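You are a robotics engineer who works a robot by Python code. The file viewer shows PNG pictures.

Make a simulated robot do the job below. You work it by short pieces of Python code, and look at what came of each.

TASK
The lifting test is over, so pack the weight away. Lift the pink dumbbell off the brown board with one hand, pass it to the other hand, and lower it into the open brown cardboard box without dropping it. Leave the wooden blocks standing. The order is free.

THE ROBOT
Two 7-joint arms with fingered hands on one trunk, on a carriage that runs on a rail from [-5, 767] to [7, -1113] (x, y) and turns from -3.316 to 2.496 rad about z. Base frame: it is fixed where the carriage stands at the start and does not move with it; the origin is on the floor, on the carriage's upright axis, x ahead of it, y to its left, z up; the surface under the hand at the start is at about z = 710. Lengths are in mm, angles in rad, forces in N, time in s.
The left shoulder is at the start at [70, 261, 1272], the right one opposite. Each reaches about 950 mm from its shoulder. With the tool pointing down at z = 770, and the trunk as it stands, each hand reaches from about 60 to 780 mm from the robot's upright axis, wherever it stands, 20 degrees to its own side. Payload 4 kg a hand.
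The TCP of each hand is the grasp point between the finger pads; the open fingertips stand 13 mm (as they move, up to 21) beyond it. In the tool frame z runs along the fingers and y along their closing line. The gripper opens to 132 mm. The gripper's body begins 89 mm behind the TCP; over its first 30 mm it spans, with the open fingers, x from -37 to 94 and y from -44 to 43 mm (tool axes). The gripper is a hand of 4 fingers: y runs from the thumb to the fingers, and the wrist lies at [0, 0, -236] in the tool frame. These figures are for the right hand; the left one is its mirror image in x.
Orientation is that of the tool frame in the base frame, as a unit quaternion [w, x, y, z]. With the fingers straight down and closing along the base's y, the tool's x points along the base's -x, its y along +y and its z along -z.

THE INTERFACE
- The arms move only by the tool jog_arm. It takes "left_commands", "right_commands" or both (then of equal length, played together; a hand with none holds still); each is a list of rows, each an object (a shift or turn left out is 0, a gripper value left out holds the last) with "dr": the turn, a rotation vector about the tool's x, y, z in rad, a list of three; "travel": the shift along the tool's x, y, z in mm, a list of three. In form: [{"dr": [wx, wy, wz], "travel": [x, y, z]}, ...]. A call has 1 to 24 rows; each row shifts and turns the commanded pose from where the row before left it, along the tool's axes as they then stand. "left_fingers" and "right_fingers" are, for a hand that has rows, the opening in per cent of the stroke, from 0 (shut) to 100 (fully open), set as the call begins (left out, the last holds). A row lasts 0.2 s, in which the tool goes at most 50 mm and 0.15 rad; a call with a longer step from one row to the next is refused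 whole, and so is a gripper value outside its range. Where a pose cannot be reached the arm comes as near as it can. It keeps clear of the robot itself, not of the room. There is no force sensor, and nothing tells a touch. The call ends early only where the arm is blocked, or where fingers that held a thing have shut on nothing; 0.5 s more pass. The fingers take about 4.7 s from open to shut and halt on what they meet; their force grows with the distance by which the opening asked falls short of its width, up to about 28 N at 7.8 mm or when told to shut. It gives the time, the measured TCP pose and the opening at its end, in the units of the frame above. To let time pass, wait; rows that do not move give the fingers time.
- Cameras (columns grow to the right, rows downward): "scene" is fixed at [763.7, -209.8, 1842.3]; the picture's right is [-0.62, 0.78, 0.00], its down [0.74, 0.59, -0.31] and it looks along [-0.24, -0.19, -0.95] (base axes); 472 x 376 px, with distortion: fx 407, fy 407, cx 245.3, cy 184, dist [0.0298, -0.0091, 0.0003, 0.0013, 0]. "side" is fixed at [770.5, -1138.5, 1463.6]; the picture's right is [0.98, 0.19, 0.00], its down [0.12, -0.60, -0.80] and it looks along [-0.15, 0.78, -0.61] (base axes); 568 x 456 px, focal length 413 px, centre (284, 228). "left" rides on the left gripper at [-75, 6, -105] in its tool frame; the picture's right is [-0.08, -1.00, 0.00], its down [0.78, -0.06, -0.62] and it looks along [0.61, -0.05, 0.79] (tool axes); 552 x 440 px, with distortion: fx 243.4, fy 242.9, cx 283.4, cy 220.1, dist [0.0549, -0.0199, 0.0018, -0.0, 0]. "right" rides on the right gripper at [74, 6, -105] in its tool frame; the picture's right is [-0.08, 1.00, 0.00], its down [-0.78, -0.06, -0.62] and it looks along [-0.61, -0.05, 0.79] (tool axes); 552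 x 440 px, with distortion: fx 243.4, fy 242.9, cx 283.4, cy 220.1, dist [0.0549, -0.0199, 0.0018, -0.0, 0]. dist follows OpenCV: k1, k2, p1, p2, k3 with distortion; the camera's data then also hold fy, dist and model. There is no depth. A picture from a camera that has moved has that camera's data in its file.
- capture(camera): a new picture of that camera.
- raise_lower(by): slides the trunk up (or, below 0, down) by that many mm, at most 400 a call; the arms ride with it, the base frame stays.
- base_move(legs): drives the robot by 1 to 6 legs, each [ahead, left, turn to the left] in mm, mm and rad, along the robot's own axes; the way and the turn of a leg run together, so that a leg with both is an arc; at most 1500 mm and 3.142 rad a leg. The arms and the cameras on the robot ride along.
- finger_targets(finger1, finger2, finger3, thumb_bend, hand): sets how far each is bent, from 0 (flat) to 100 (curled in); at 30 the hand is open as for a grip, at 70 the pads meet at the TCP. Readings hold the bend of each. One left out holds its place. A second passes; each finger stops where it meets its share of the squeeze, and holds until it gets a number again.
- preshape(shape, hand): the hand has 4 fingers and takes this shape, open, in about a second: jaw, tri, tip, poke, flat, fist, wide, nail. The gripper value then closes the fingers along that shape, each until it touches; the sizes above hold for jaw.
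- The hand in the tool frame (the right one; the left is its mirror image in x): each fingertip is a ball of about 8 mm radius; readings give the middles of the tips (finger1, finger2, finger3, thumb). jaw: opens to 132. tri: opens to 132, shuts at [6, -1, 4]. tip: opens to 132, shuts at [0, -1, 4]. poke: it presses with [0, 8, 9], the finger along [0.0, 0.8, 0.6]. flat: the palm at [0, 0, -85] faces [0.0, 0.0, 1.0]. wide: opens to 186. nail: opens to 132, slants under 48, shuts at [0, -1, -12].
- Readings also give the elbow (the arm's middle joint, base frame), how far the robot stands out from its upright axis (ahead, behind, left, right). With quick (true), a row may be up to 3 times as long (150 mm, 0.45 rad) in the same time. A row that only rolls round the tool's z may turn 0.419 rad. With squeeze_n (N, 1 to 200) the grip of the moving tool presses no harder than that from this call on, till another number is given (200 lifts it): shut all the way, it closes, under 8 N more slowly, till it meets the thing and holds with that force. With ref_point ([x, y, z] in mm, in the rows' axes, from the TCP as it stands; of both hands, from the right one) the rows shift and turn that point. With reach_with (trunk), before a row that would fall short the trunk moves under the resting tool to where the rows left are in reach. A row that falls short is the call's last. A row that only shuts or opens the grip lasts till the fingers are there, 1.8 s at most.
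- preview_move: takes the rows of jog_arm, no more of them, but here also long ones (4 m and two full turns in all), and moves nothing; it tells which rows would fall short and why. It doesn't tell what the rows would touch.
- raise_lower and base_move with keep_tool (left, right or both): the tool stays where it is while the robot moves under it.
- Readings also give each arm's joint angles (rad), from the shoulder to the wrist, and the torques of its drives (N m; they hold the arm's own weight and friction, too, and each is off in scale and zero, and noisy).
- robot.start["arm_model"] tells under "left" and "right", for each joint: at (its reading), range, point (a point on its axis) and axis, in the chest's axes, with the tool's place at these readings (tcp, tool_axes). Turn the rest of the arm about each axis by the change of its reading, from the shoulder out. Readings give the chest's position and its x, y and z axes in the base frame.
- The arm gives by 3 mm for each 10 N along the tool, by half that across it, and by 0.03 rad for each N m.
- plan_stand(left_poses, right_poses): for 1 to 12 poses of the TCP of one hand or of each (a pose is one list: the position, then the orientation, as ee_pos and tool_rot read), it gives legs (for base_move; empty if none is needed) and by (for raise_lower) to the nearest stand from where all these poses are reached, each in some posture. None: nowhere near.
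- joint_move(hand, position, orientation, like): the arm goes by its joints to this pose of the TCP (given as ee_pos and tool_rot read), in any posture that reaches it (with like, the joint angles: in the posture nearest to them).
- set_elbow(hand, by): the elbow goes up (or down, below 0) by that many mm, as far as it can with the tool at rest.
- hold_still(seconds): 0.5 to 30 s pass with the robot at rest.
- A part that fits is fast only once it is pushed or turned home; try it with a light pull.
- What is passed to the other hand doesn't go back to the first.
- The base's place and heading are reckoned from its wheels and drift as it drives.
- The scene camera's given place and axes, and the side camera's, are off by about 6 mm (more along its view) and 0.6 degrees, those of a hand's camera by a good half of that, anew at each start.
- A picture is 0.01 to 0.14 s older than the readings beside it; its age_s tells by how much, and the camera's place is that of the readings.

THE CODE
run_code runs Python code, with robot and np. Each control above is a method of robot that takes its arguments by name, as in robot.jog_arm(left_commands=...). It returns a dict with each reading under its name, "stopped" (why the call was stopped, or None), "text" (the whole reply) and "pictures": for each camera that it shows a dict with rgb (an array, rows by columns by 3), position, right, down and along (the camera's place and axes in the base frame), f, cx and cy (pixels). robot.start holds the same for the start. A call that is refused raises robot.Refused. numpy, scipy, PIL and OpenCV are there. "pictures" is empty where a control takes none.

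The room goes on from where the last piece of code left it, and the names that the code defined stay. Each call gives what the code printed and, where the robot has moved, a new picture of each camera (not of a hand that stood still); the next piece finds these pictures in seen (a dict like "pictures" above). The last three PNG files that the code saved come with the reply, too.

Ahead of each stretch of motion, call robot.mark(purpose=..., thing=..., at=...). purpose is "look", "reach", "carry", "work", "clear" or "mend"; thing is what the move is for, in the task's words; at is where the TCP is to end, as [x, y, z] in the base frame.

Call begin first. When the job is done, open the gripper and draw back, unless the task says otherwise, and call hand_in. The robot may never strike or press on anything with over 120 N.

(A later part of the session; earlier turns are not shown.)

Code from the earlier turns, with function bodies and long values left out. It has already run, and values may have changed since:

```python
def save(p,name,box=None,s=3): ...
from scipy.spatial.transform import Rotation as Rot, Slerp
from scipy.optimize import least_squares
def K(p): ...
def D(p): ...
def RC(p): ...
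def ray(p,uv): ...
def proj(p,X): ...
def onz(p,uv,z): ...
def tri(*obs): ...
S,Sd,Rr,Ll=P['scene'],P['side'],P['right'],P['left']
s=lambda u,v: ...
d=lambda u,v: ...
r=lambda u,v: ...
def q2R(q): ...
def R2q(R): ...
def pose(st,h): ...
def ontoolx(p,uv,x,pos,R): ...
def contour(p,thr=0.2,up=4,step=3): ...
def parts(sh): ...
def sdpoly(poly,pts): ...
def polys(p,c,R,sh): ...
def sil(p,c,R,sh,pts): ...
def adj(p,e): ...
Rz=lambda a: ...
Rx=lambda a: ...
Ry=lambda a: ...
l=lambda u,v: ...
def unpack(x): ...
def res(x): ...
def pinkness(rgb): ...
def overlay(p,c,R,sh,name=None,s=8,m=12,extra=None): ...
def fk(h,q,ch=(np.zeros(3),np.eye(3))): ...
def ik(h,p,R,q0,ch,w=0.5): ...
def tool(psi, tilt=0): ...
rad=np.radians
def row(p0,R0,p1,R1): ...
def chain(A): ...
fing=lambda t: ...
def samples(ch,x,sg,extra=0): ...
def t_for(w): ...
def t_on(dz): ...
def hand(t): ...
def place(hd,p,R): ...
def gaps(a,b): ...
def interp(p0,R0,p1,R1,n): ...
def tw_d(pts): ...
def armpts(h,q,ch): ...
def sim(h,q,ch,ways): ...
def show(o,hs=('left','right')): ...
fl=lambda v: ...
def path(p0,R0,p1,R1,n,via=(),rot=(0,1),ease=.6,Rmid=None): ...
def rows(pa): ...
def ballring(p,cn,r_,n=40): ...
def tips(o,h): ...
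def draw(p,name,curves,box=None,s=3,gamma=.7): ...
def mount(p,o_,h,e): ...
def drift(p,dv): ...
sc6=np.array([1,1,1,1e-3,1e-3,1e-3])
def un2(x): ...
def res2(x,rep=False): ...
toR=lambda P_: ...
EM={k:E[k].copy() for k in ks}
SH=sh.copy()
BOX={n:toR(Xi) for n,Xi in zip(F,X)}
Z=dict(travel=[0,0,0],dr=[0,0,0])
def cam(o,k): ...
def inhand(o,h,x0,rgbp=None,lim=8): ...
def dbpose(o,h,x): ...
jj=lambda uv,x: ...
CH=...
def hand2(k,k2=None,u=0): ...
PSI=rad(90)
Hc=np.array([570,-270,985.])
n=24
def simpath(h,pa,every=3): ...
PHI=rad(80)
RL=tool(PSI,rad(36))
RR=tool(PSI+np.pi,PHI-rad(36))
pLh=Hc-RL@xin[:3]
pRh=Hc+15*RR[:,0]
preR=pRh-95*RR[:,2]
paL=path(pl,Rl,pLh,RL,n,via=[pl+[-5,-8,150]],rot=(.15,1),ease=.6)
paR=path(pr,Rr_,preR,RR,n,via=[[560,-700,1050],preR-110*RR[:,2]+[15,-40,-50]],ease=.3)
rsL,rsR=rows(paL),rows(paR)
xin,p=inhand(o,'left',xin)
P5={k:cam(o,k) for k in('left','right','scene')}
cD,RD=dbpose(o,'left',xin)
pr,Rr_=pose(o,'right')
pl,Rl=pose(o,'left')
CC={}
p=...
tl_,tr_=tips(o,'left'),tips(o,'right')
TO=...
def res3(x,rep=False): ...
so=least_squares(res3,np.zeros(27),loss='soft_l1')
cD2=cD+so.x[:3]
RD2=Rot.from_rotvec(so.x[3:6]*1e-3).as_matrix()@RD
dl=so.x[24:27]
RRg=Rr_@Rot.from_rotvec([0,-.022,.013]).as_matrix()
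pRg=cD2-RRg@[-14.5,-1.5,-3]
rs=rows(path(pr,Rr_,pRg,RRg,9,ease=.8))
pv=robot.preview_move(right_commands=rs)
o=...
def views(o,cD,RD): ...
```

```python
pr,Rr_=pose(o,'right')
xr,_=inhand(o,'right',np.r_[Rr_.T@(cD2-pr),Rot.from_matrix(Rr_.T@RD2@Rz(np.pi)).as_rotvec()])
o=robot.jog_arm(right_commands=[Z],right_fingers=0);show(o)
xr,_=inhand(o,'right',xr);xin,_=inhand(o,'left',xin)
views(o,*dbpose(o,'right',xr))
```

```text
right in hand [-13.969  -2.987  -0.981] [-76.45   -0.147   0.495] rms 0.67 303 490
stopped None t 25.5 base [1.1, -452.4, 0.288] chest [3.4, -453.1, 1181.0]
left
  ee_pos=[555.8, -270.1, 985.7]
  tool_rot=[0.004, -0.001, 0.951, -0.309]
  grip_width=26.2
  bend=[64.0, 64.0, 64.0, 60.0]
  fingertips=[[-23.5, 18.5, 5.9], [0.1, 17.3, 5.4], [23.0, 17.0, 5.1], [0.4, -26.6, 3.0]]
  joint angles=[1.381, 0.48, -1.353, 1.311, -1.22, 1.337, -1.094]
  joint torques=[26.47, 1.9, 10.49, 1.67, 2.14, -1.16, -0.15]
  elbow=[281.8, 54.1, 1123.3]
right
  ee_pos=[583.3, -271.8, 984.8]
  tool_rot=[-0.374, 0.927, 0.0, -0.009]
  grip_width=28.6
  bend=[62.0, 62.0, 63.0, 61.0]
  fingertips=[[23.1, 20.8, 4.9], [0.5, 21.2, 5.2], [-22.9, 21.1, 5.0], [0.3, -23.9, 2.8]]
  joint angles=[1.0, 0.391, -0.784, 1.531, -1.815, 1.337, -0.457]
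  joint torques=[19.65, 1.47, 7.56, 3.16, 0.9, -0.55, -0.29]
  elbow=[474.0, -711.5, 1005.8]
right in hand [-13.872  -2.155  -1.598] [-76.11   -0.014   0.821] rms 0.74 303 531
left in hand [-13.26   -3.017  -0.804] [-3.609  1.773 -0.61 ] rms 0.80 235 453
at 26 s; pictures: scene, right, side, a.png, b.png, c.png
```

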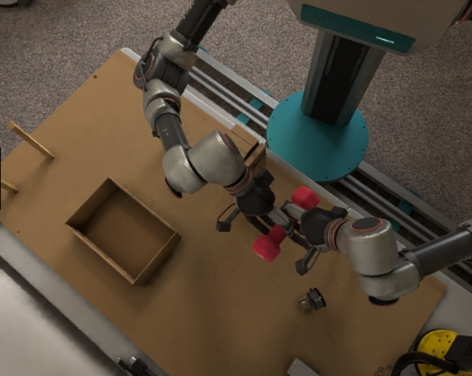

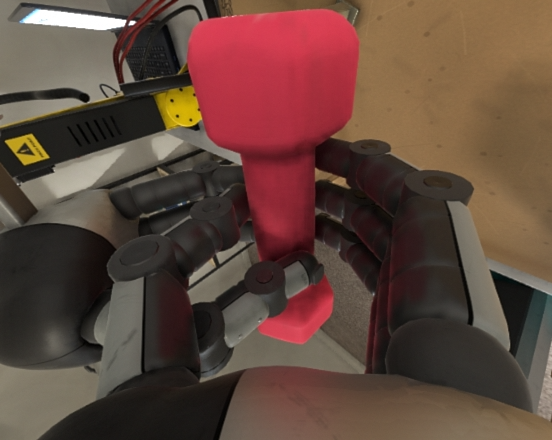

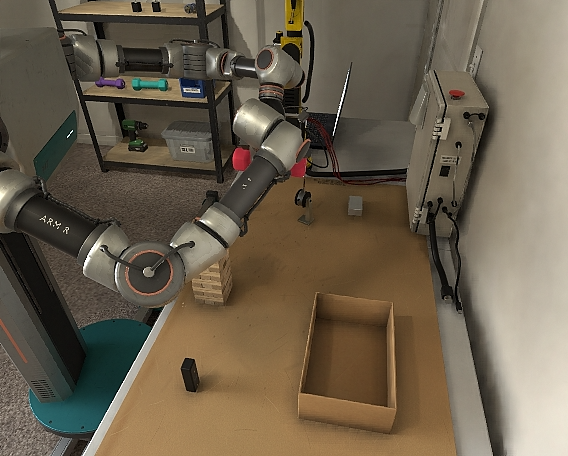

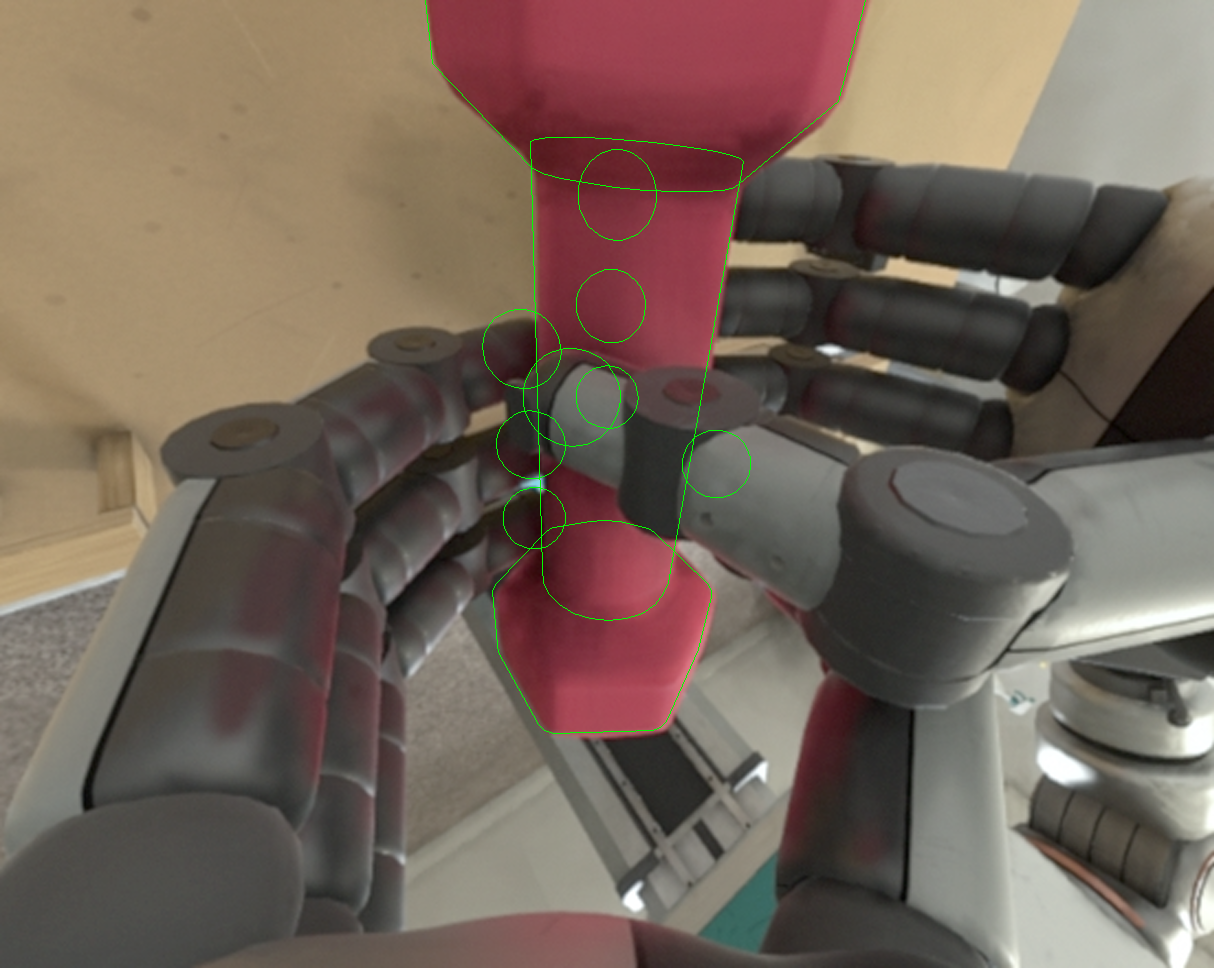

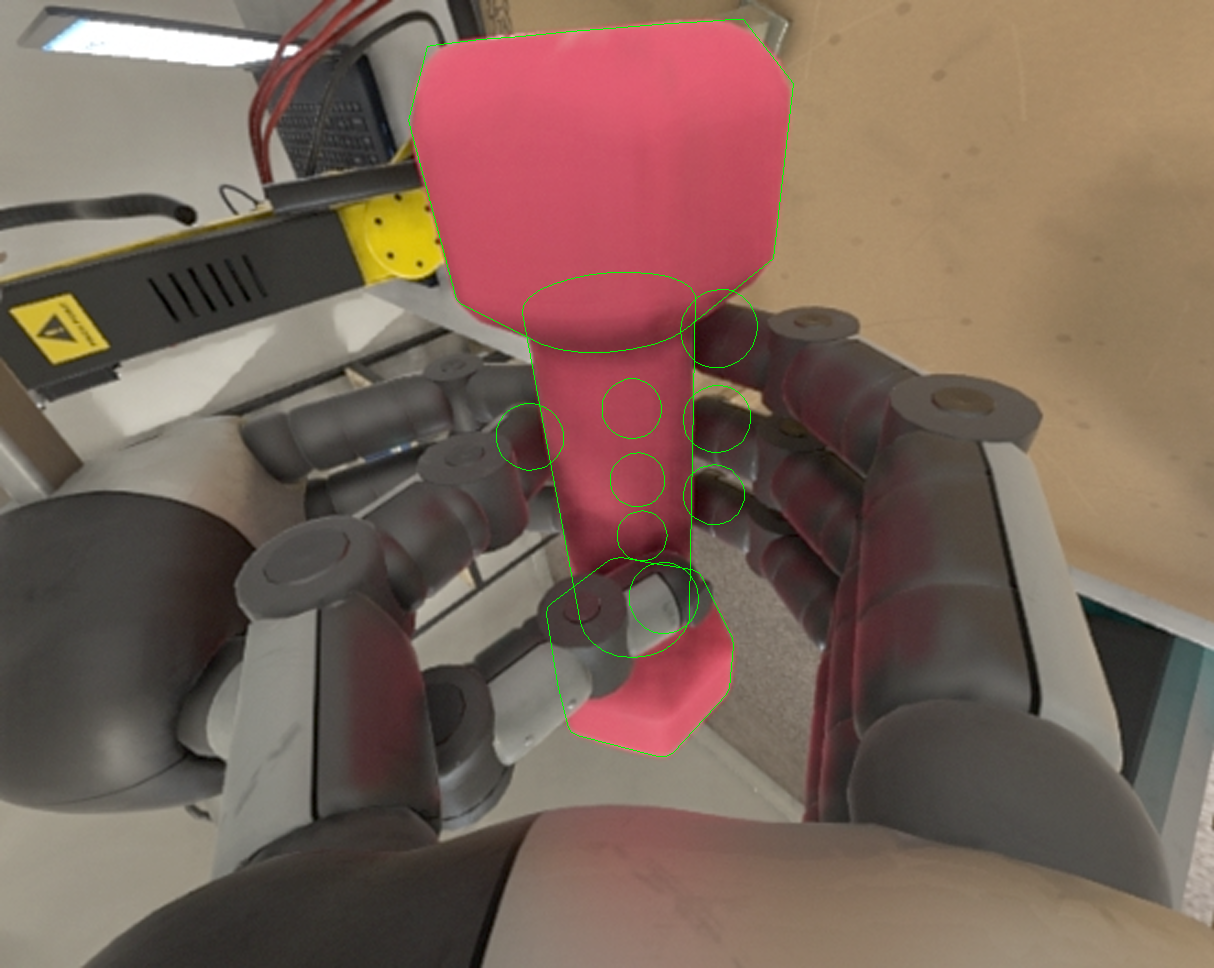

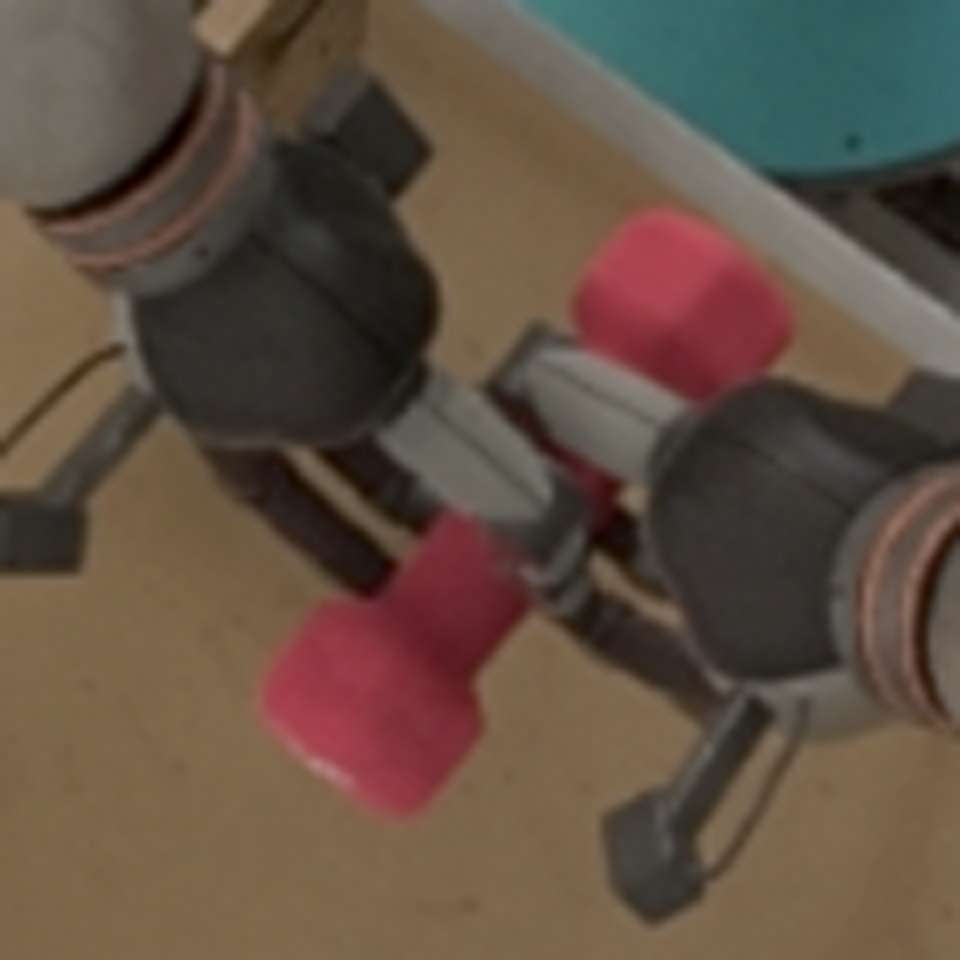

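```python
pl,Rl=pose(o,'left');pLb=pl-125*Rl[:,2]+[-3,0,0]
robot.mark(purpose='clear',thing='pink dumbbell',at=fl(pLb))
o=robot.jog_arm(left_commands=[Z],left_fingers=44);show(o)
xr2,_=inhand(o,'right',xr)
if o['left_grip_width']>52 and np.linalg.norm(xr2[:3]-xr[:3])<5 and np.linalg.norm(xr2[4:]-xr[4:])<.1:
    o=robot.jog_arm(left_commands=rows(path(pl,Rl,pLb,Rl,7,ease=.8)));show(o)
xr,_=inhand(o,'right',xr2)
views(o,*dbpose(o,'right',xr))
```

```text
stopped None t 27.1 base [1.1, -452.3, 0.288] chest [3.4, -453.1, 1181.0]
left
  ee_pos=[555.8, -269.8, 985.5]
  tool_rot=[0.004, -0.001, 0.951, -0.309]
  grip_width=58.8
  bend=[52.0, 52.0, 52.0, 53.0]
  fingertips=[[-22.7, 36.9, 5.5], [-0.1, 37.2, 5.5], [22.8, 38.5, 4.9], [0.5, -39.3, 3.6]]
  joint angles=[1.382, 0.478, -1.353, 1.307, -1.218, 1.339, -1.098]
  joint torques=[21.63, 1.44, 7.65, 2.01, 1.07, -0.51, -0.07]
  elbow=[280.4, 54.1, 1122.2]
right
  ee_pos=[582.2, -271.7, 983.9]
  tool_rot=[-0.374, 0.927, 0.001, -0.008]
  grip_width=27.4
  bend=[62.0, 62.0, 61.0, 61.0]
  fingertips=[[22.8, 21.8, 5.0], [0.0, 21.9, 4.4], [-23.1, 22.0, 6.0], [0.1, -23.0, 3.7]]
  joint angles=[0.997, 0.391, -0.785, 1.532, -1.819, 1.332, -0.461]
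  joint torques=[24.56, -1.01, 11.12, 5.6, 2.21, -2.07, -0.22]
  elbow=[474.4, -710.8, 1009.2]
right in hand [-13.255   0.655  -0.749] [-74.204   1.75    1.409] rms 0.68 311 577
max step 25.8 mm 0.000 rad
stopped None t 28.9 base [1.1, -452.4, 0.288] chest [3.4, -453.1, 1181.0]
left
  ee_pos=[552.6, -198.0, 1084.3]
  tool_rot=[0.003, -0.001, 0.951, -0.309]
  grip_width=58.3
  bend=[52.0, 52.0, 52.0, 53.0]
  fingertips=[[-22.7, 36.9, 5.5], [-0.1, 37.2, 5.5], [22.8, 37.0, 4.8], [-0.7, -37.5, 3.0]]
  joint angles=[1.515, 0.56, -1.281, 1.239, -1.126, 1.539, -1.14]
  joint torques=[22.38, 1.86, 7.44, 1.62, 1.12, -0.4, -0.02]
  elbow=[262.6, 76.1, 1169.2]
right
  ee_pos=[582.0, -271.5, 984.3]
  tool_rot=[-0.375, 0.927, -0.001, -0.013]
  grip_width=27.3
  bend=[62.0, 62.0, 61.0, 61.0]
  fingertips=[[22.8, 21.8, 5.0], [0.0, 21.9, 4.4], [-23.1, 22.0, 6.0], [0.1, -23.0, 3.7]]
  joint angles=[0.998, 0.389, -0.784, 1.527, -1.812, 1.335, -0.461]
  joint torques=[24.55, -0.49, 11.3, 5.52, 2.25, -2.04, -0.18]
  elbow=[474.4, -710.8, 1009.2]
right in hand [-11.887   1.343  -0.483] [-74.276   1.686   1.325] rms 0.62 335 653
at 29 s; pictures: scene, left, side, a.png, b.png, c.png
```

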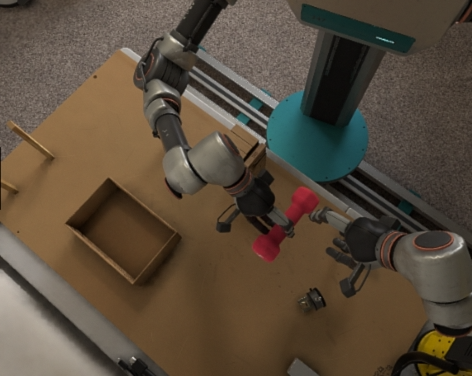

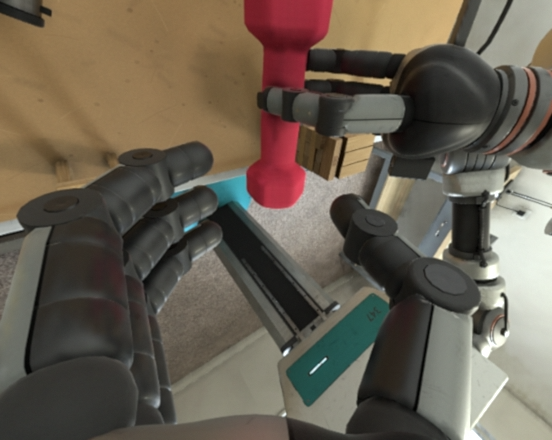

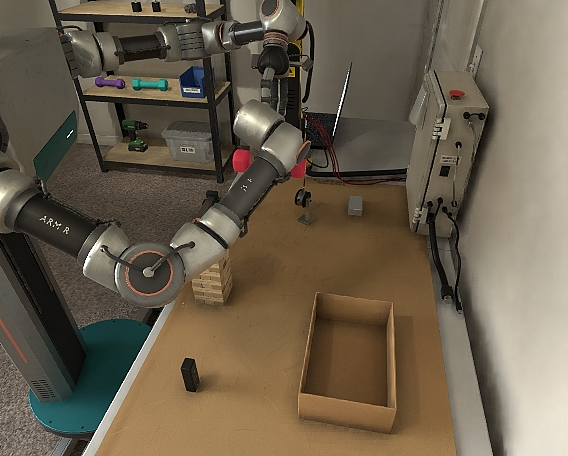

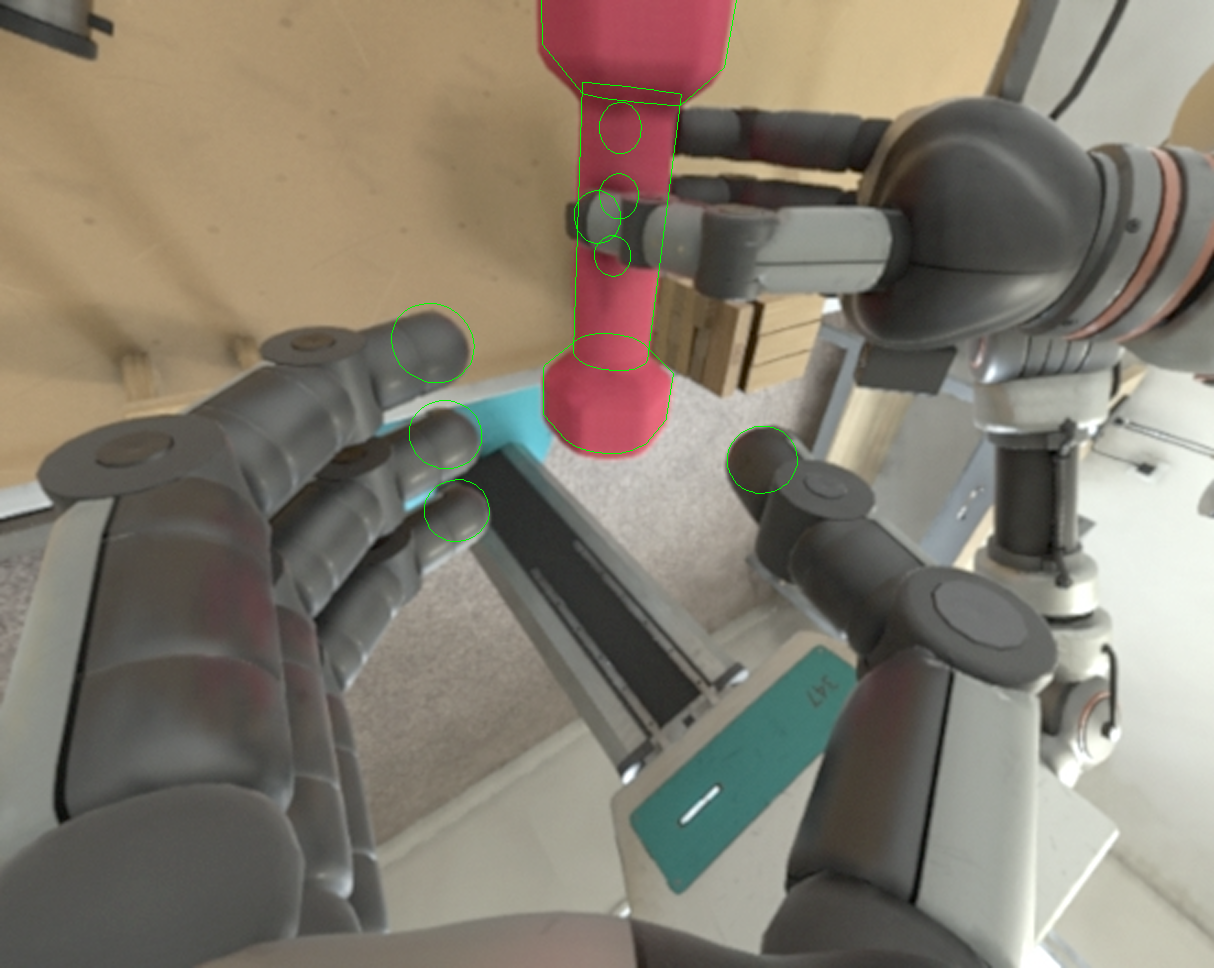

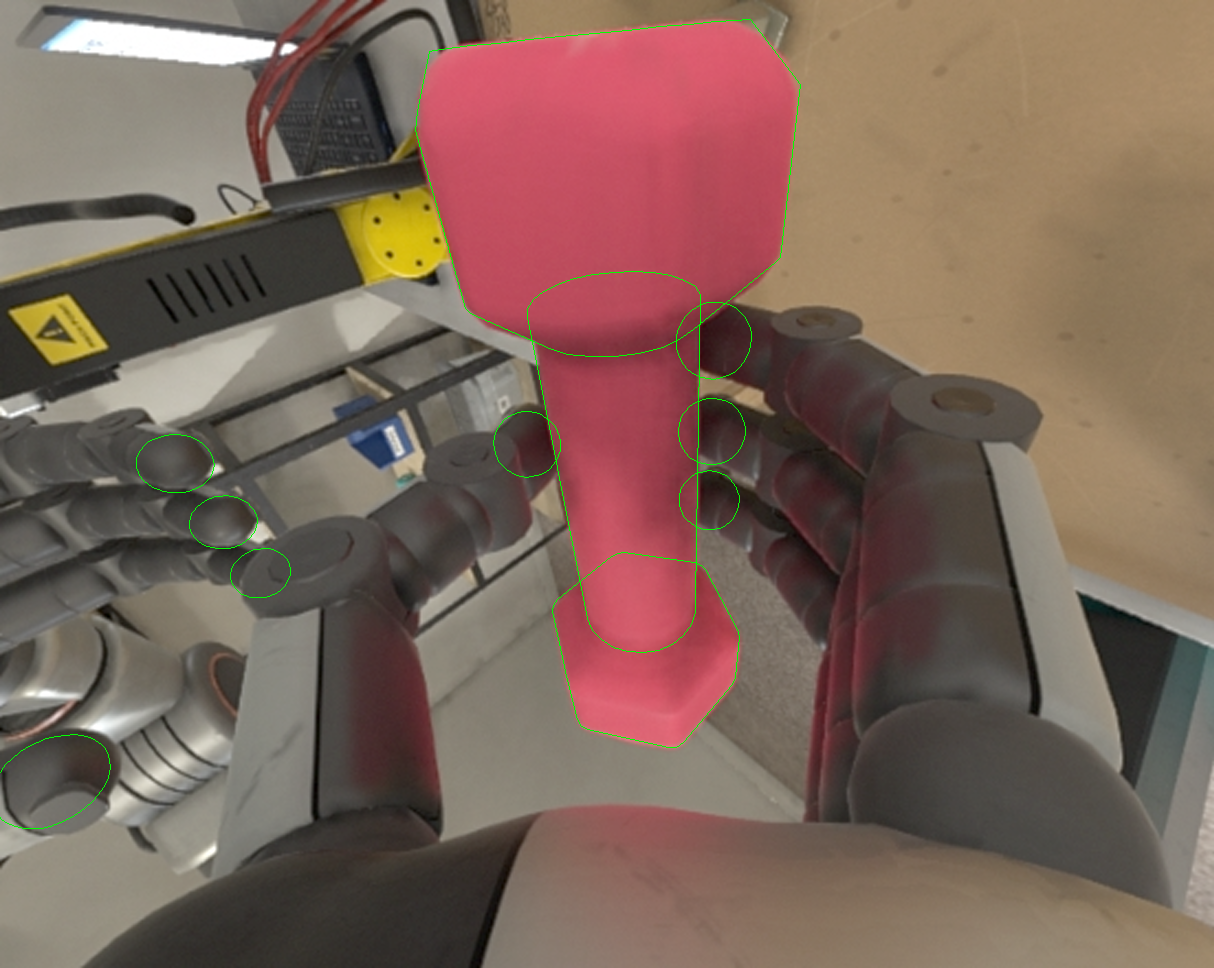

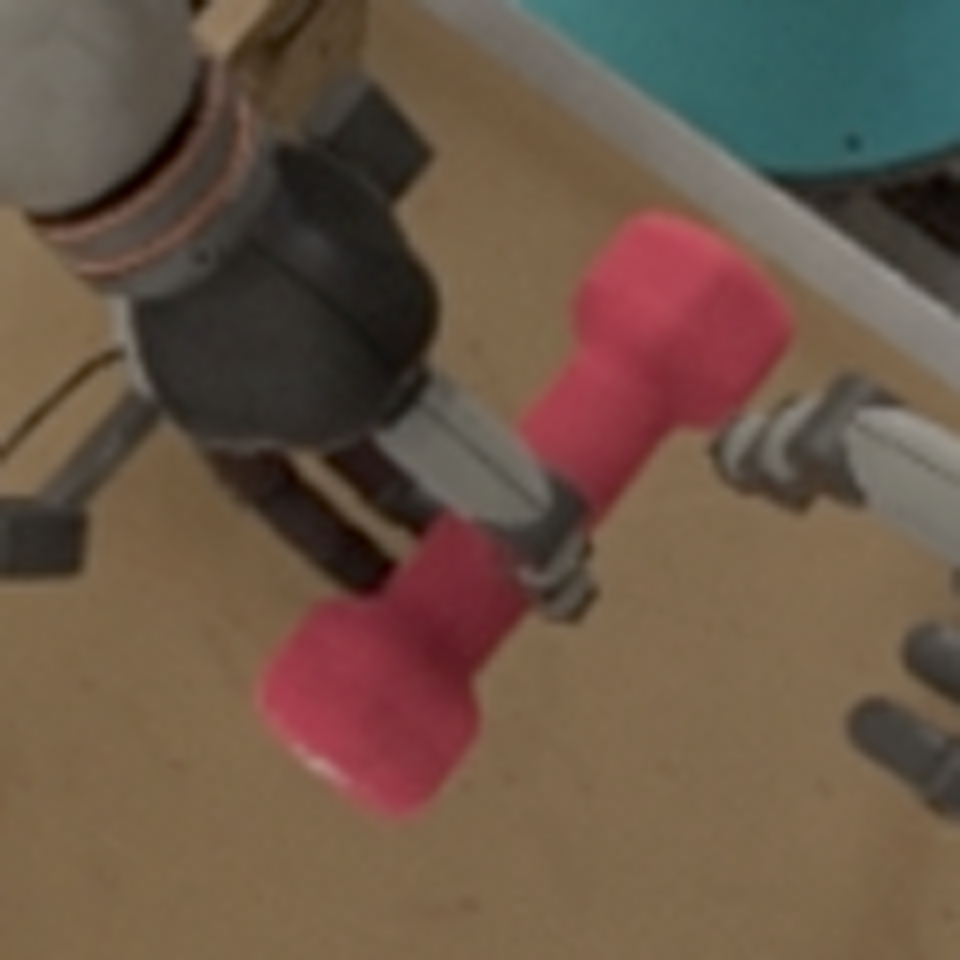

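```python
xr=np.r_[-13,.8,-.7,xr[3:]]
Rin=Rot.from_rotvec(xr[3:]).as_matrix()@Rx(np.pi/3)
Rflat=tool(np.pi+rad(.2));Rplace=Rflat@Rin.T;print(Rplace)
cP=np.array([810,-616,740.5]);pplace=cP-Rplace@xr[:3];over=pplace+[0,0,108]
pr,Rr_=pose(o,'right');ch=(np.array(o['chest position']),np.array(o['chest axes']).T)
pa=path(pr,Rr_,over,Rplace,22,via=[[700,-420,990],over+[0,0,110]],rot=(.04,.9),ease=.85);rs=rows(pa);simpath('right',pa)
pv=robot.preview_move(right_commands=rs+[row(over,Rplace,pplace,Rplace)]);print(pv['text'])
robot.mark(purpose='carry',thing='pink dumbbell',at=fl(pplace))
if 'every row is in reach' in pv['text']:
    o=robot.jog_arm(right_commands=rs);show(o,['right']);print(over)
xr,_=inhand(o,'right',xr)
rim=np.array([BOX[k] for k in('rimNL','rimFL','rimFR','rimNR')]);flo=rim.copy();flo[:,2]=713;flo[:,:2]+=3*np.sign(rim[:,:2].mean(0)-rim[:,:2])
loop=lambda Q:np.vstack([np.linspace(Q[i],Q[(i+1)%4],25) for i in range(4)])
def vis(p,Q):
    c_=(Q-p['position'])@RC(p).T;return proj(p,Q[(c_[:,2]>0)&(np.hypot(c_[:,0],c_[:,1])<1.6*c_[:,2])])
def boxviews(o,db=None):
    db=db or dbpose(o,'right',xr)
    p=cam(o,'right');draw(p,'a.png',polys(p,*db,SH)+[vis(p,loop(rim)),vis(p,loop(flo))],s=2.2)
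    p=cam(o,'side');draw(p,'b.png',polys(p,*db,SH)+[vis(p,loop(rim)),vis(p,loop(flo))],box=(260,230,430,445),s=5)
    p=cam(o,'scene');draw(p,'c.png',polys(p,*db,SH)+[vis(p,loop(rim))],box=(45,155,205,300),s=6)
boxviews(o);print(dbpose(o,'right',xr))
```

```text
[[ 0.013 -0.969  0.246]
 [-0.999 -0.004  0.036]
 [-0.034 -0.247 -0.968]]
max step 36.4 mm 0.127 rad
right 0 [ 582. -272.  984.] [-0.02  0.7  -0.72] err 0.0 tower 162 [ 1.    0.39 -0.78  1.53 -1.81  1.34 -0.46] [ 475. -712. 1008.]
right 3 [ 603. -298.  985.] [-0.01  0.69 -0.72] err 0.0 tower 164 [ 0.99  0.44 -0.76  1.51 -1.79  1.35 -0.48] [ 474. -730. 1011.]
right 6 [ 647. -360.  983.] [ 0.1   0.63 -0.77] err 0.0 tower 166 [ 1.    0.54 -0.72  1.52 -1.82  1.38 -0.32] [ 472. -769. 1023.]
right 9 [ 704. -446.  973.] [ 0.21  0.52 -0.83] err 0.0 tower 205 [ 1.01  0.66 -0.7   1.47 -1.88  1.43 -0.12] [ 467. -810. 1039.]
right 12 [ 757. -533.  950.] [ 0.28  0.35 -0.89] err 0.0 tower 250 [ 1.04  0.73 -0.7   1.36 -1.98  1.48  0.07] [ 463. -833. 1054.]
right 15 [ 793. -596.  915.] [ 0.29  0.17 -0.94] err 0.0 tower 284 [ 1.07  0.73 -0.73  1.21 -2.11  1.52  0.27] [ 467. -830. 1060.]
right 18 [ 808. -624.  877.] [ 0.25  0.04 -0.97] err 0.0 tower 273 [ 1.09  0.68 -0.77  1.07 -2.22  1.54  0.45] [ 474. -813. 1059.]
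right 21 [ 811. -629.  851.] [ 0.25  0.04 -0.97] err 0.0 tower 265 [ 1.05  0.67 -0.77  1.04 -2.22  1.49  0.43] [ 470. -812. 1050.]
right 22 [ 811. -629.  848.] [ 0.25  0.04 -0.97] err 0.0 tower 263 [ 1.05  0.67 -0.77  1.03 -2.23  1.48  0.43] [ 470. -812. 1049.]
every row is in reach
right fingertips at the last pose, as now bent (base frame): [[790.0, -654.0, 730.0], [790.0, -631.0, 731.0], [790.0, -608.0, 731.0], [833.0, -631.0, 744.0]]
stopped None t 33.5 base [1.1, -452.3, 0.288] chest [2.5, -453.8, 1181.0]
right
  ee_pos=[810.4, -631.5, 846.6]
  tool_rot=[-0.097, 0.706, -0.698, 0.078]
  grip_width=28.0
  bend=[62.0, 62.0, 62.0, 61.0]
  fingertips=[[22.5, 21.1, 4.9], [0.1, 20.3, 5.2], [-23.5, 21.6, 4.6], [0.1, -23.0, 3.7]]
  joint angles=[1.049, 0.674, -0.771, 1.035, -2.229, 1.48, 0.428]
  joint torques=[26.25, 5.93, 9.65, 5.61, 1.24, -1.02, -0.28]
  elbow=[469.9, -812.3, 1047.6]
[ 811.113 -628.963  847.582]
right in hand [-12.132  -2.234   1.074] [-74.693   1.666   1.916] rms 0.67 335 516
(array([ 812.653, -619.325,  846.414]), array([[-0.003, -0.493, -0.87 ],
       [-1.   ,  0.012, -0.003],
       [ 0.012,  0.87 , -0.493]]))
at 34 s; pictures: scene, right, side, a.png, b.png, c.png
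```

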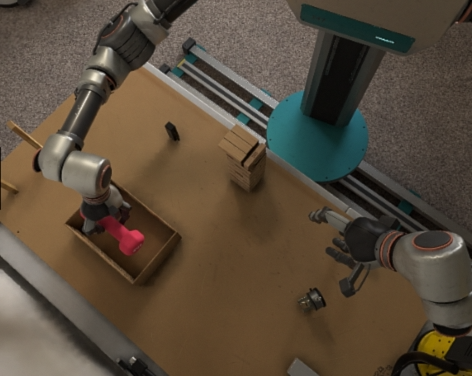

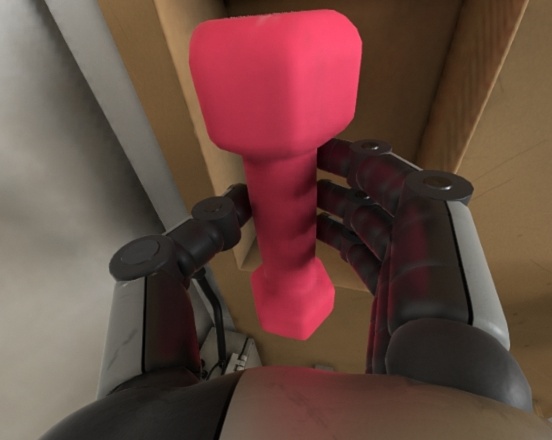

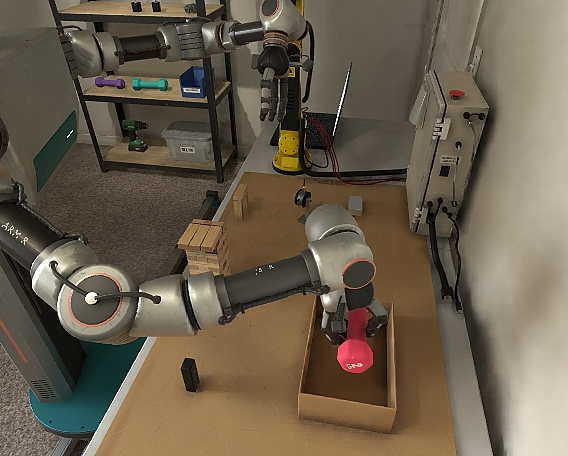

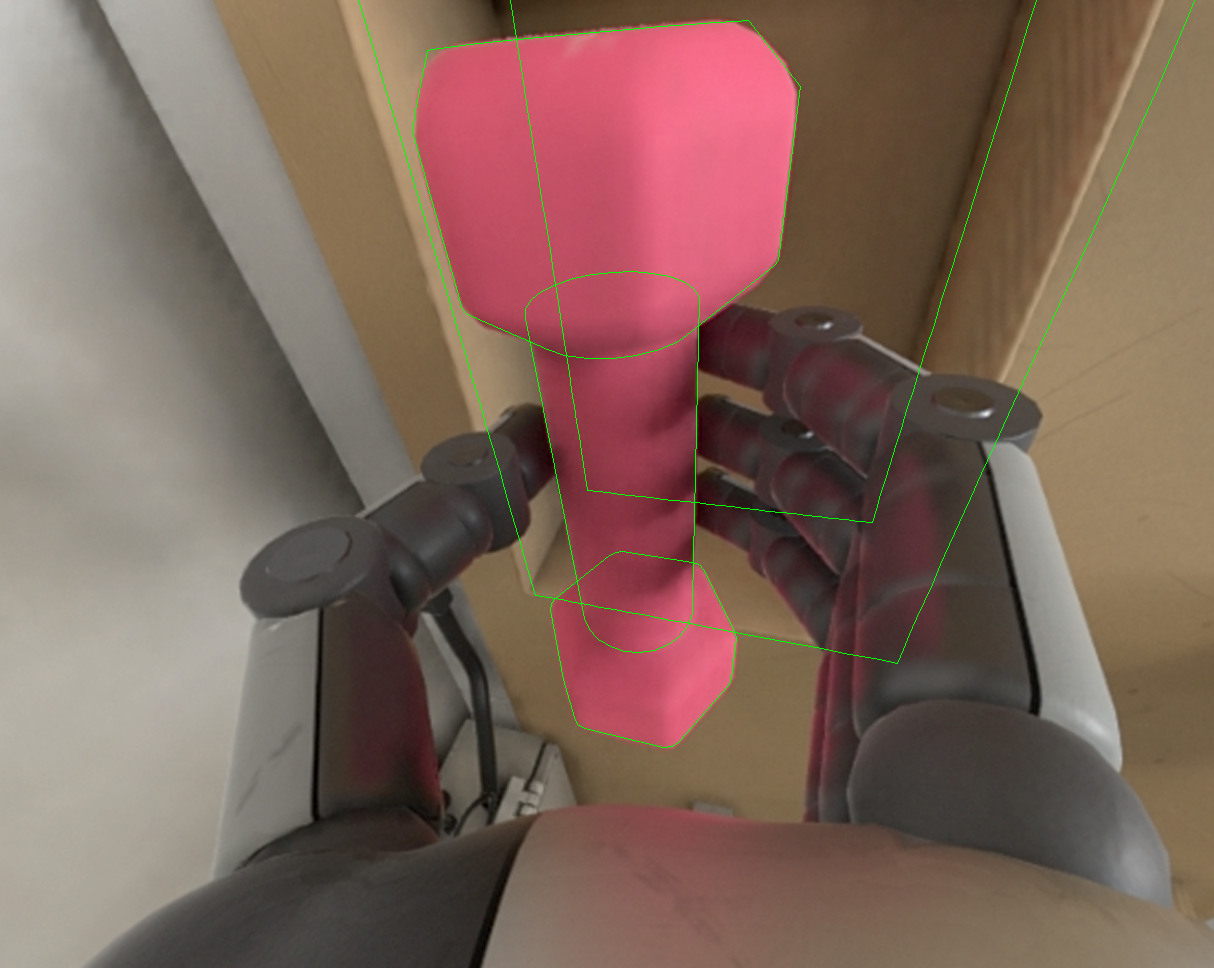

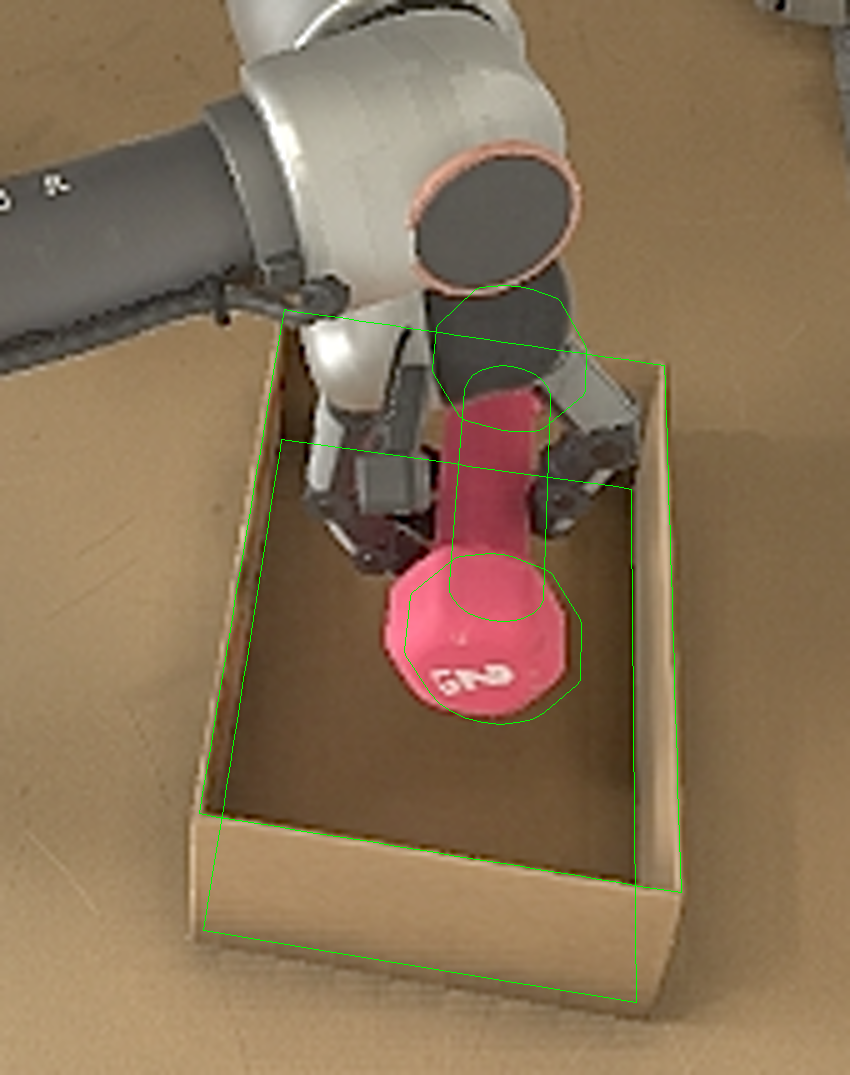

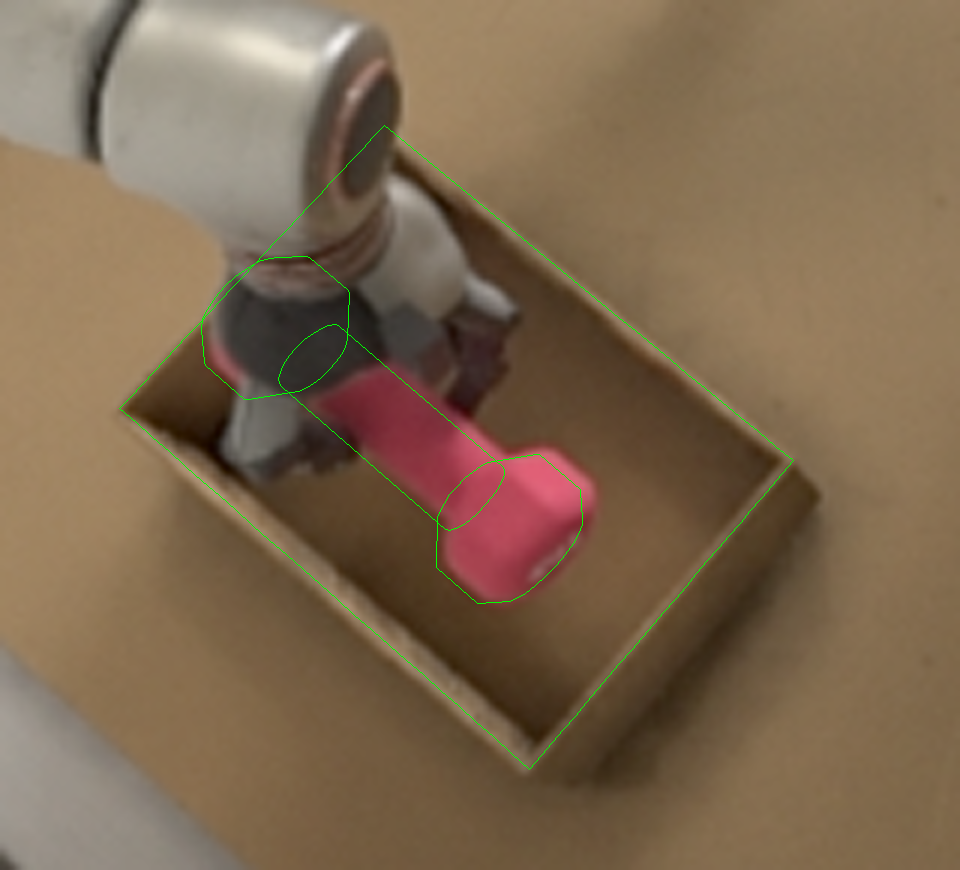

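```python
cD,RD=dbpose(o,'right',xr);PP={k:cam(o,k) for k in('side','scene')};CT={k:contour(p,thr=.55,step=3) for k,p in PP.items()}
x=np.array([-6,3,0.])
for lm in(3,1.5,1.2):
    Q={k:CT[k][abs(sil(PP[k],cD+x,RD,SH,CT[k]))<lm] for k in PP}
    x=least_squares(lambda y:np.concatenate([sil(PP[k],cD+y,RD,SH,Q[k]) for k in PP]),x,loss='soft_l1',f_scale=.4).x
print('offset',x,cD+x,{k:len(v) for k,v in Q.items()});xoff=x
p=cam(o,'right');f=lambda u,v:(u/2.2-.5,v/2.2-.5)
for dz in(-3,0,3):
    print(dz,'rim',[onz(p,f(*uv),794.5+dz)[:2].round(1) for uv in((343,5),(470,420),(525,595),(1160,5),(1005,375),(800,643))])
    print('  floor',[onz(p,f(*uv),713+dz)[:2].round(1) for uv in((494,10),(1030,5),(915,365))])
draw(p,'a.png',[],s=2.2,gamma=.55)
q=adj(Sd,EM['side']);draw(q,'b.png',[],box=(285,280,410,445),s=7,gamma=.6)
```

```text
offset [-6.059  2.103  0.433] [ 806.593 -617.222  846.847] {'side': 188, 'scene': 122}
-3 rim [array([ 890.2, -714.2]), array([ 890.8, -596.7]), array([ 889.6, -490.5]), array([ 721. , -701.9]), array([ 720.4, -626.7]), array([ 755.1, -489.5])]
  floor [array([ 888.5, -713.4]), array([ 721.2, -701.8]), array([ 721.7, -587.4])]
0 rim [array([ 888.1, -714.1]), array([ 888.7, -598.8]), array([ 887.5, -494.7]), array([ 722.2, -701.9]), array([ 721.6, -628.3]), array([ 755.6, -493.7])]
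  floor [array([ 887.2, -713.3]), array([ 721.9, -701.9]), array([ 722.5, -588.9])]
3 rim [array([ 885.9, -713.9]), array([ 886.6, -601. ]), array([ 885.4, -498.9]), array([ 723.4, -702. ]), array([ 722.8, -629.8]), array([ 756.2, -497.9])]
  floor [array([ 885.8, -713.2]), array([ 722.7, -701.9]), array([ 723.2, -590.4])]
at 34 s; pictures: a.png, b.png
```

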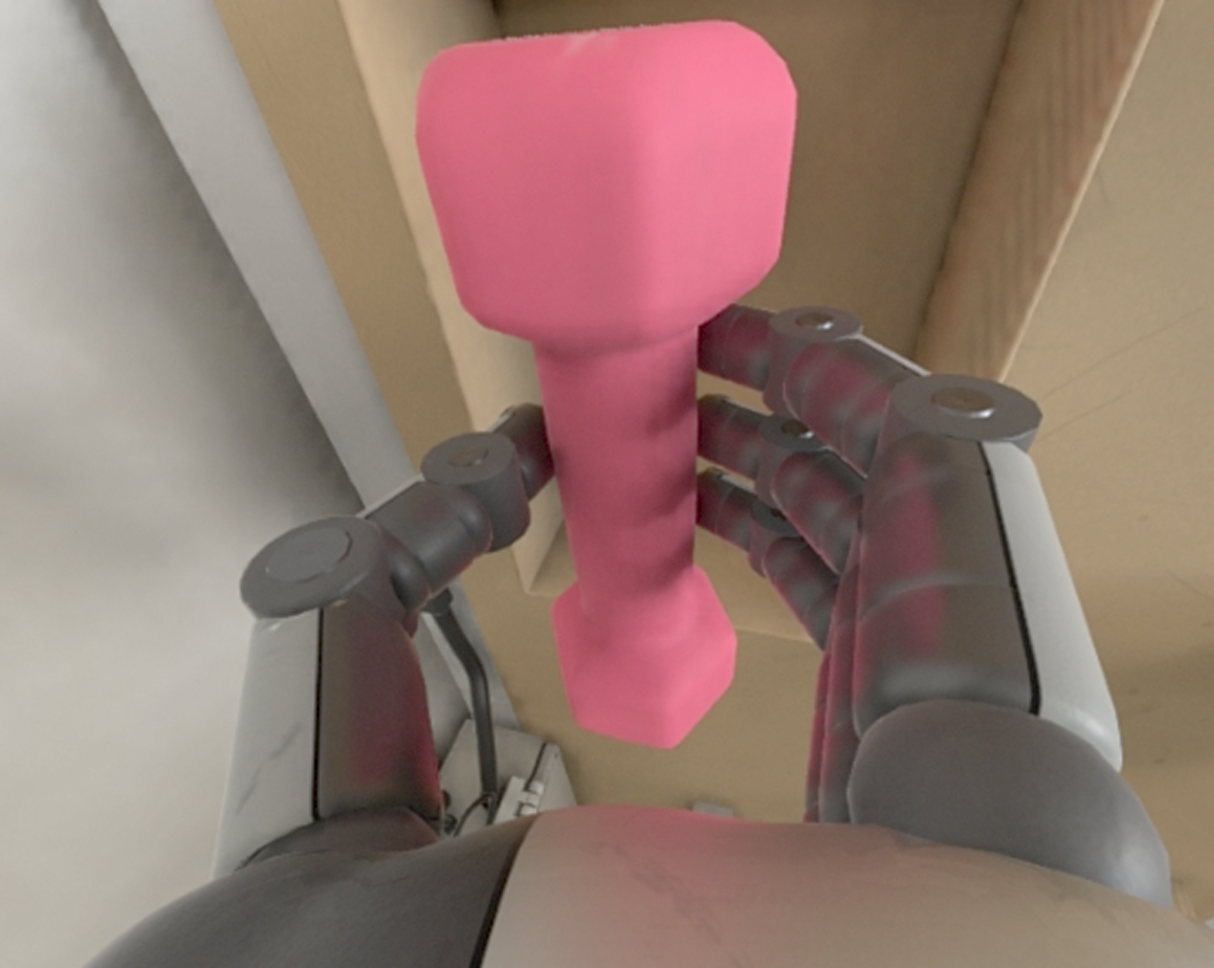

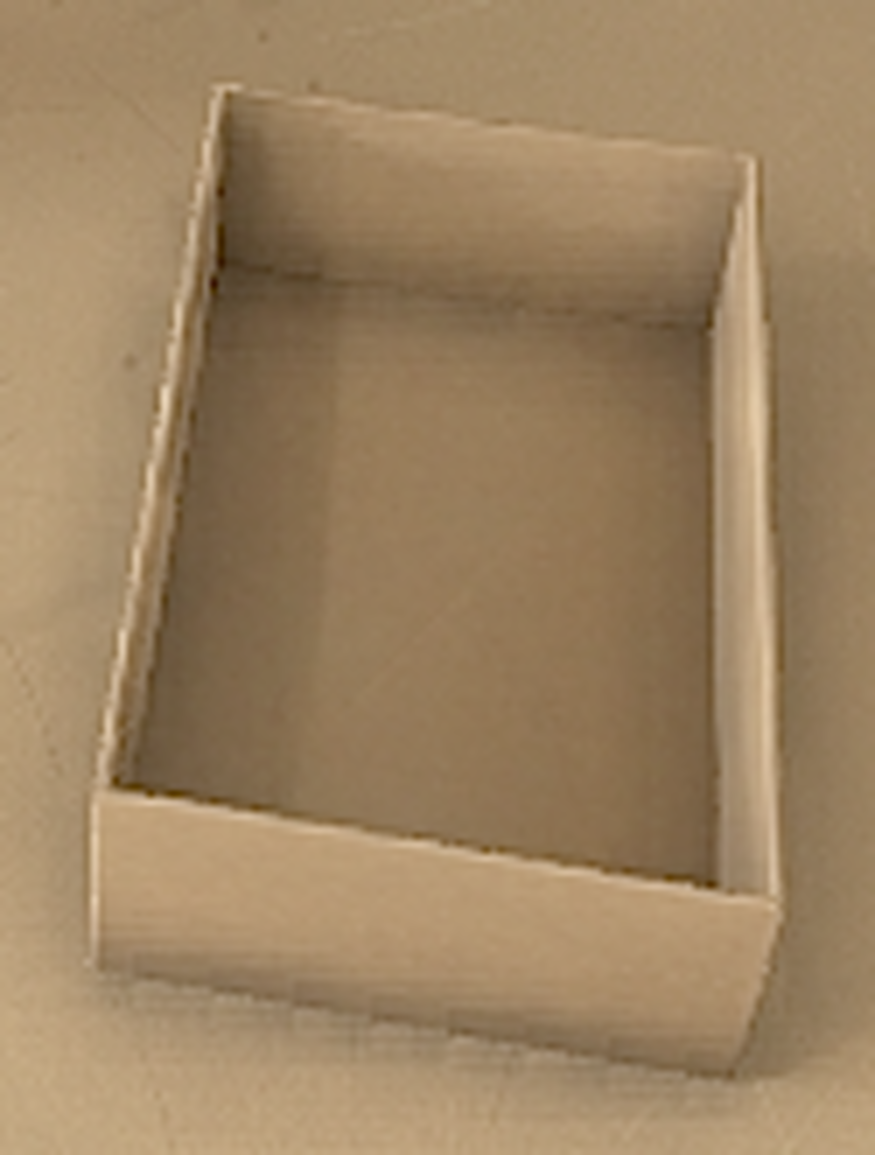

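```python
pr,Rr_=pose(o,'right');o6=o;xr6=xr.copy();pd=pr+[4,1,-107.5]
us=[0,.07,.22,.42,.61,.76,.87,.935,.97,.988,1]
pa=[(pr+np.array([4*min(1,2*u),min(1,2*u),-107.5*u]),Rr_) for u in us]
robot.mark(purpose='carry',thing='pink dumbbell',at=fl(pd))
o=robot.jog_arm(right_commands=rows(pa));show(o,['right']);print(pd)
xr,_=inhand(o,'right',xr);cD,RD=dbpose(o,'right',xr);print(cD,RD[:,0]);boxviews(o,(cD+xoff,RD))
```

```text
max step 21.6 mm 0.000 rad
stopped None t 36.3 base [1.1, -452.3, 0.288] chest [2.1, -453.7, 1181.0]
right
  ee_pos=[814.2, -629.4, 741.0]
  tool_rot=[-0.099, 0.705, -0.698, 0.078]
  grip_width=27.9
  bend=[62.0, 62.0, 62.0, 61.0]
  fingertips=[[22.5, 21.1, 4.9], [0.1, 20.3, 5.2], [-23.5, 21.6, 4.6], [-0.5, -24.1, 3.0]]
  joint angles=[0.953, 0.595, -0.794, 0.848, -2.258, 1.262, 0.363]
  joint torques=[25.39, 5.79, 7.56, 5.49, 1.3, -0.72, -0.34]
  elbow=[463.0, -787.5, 1010.8]
[ 814.4 -630.5  739.1]
right in hand [-12.621  -3.355   0.875] [-75.355   1.595   1.797] rms 0.71 295 514
[ 817.496 -616.738  741.343] [-0.003 -1.     0.007]
at 36 s; pictures: scene, right, side, a.png, b.png, c.png
```

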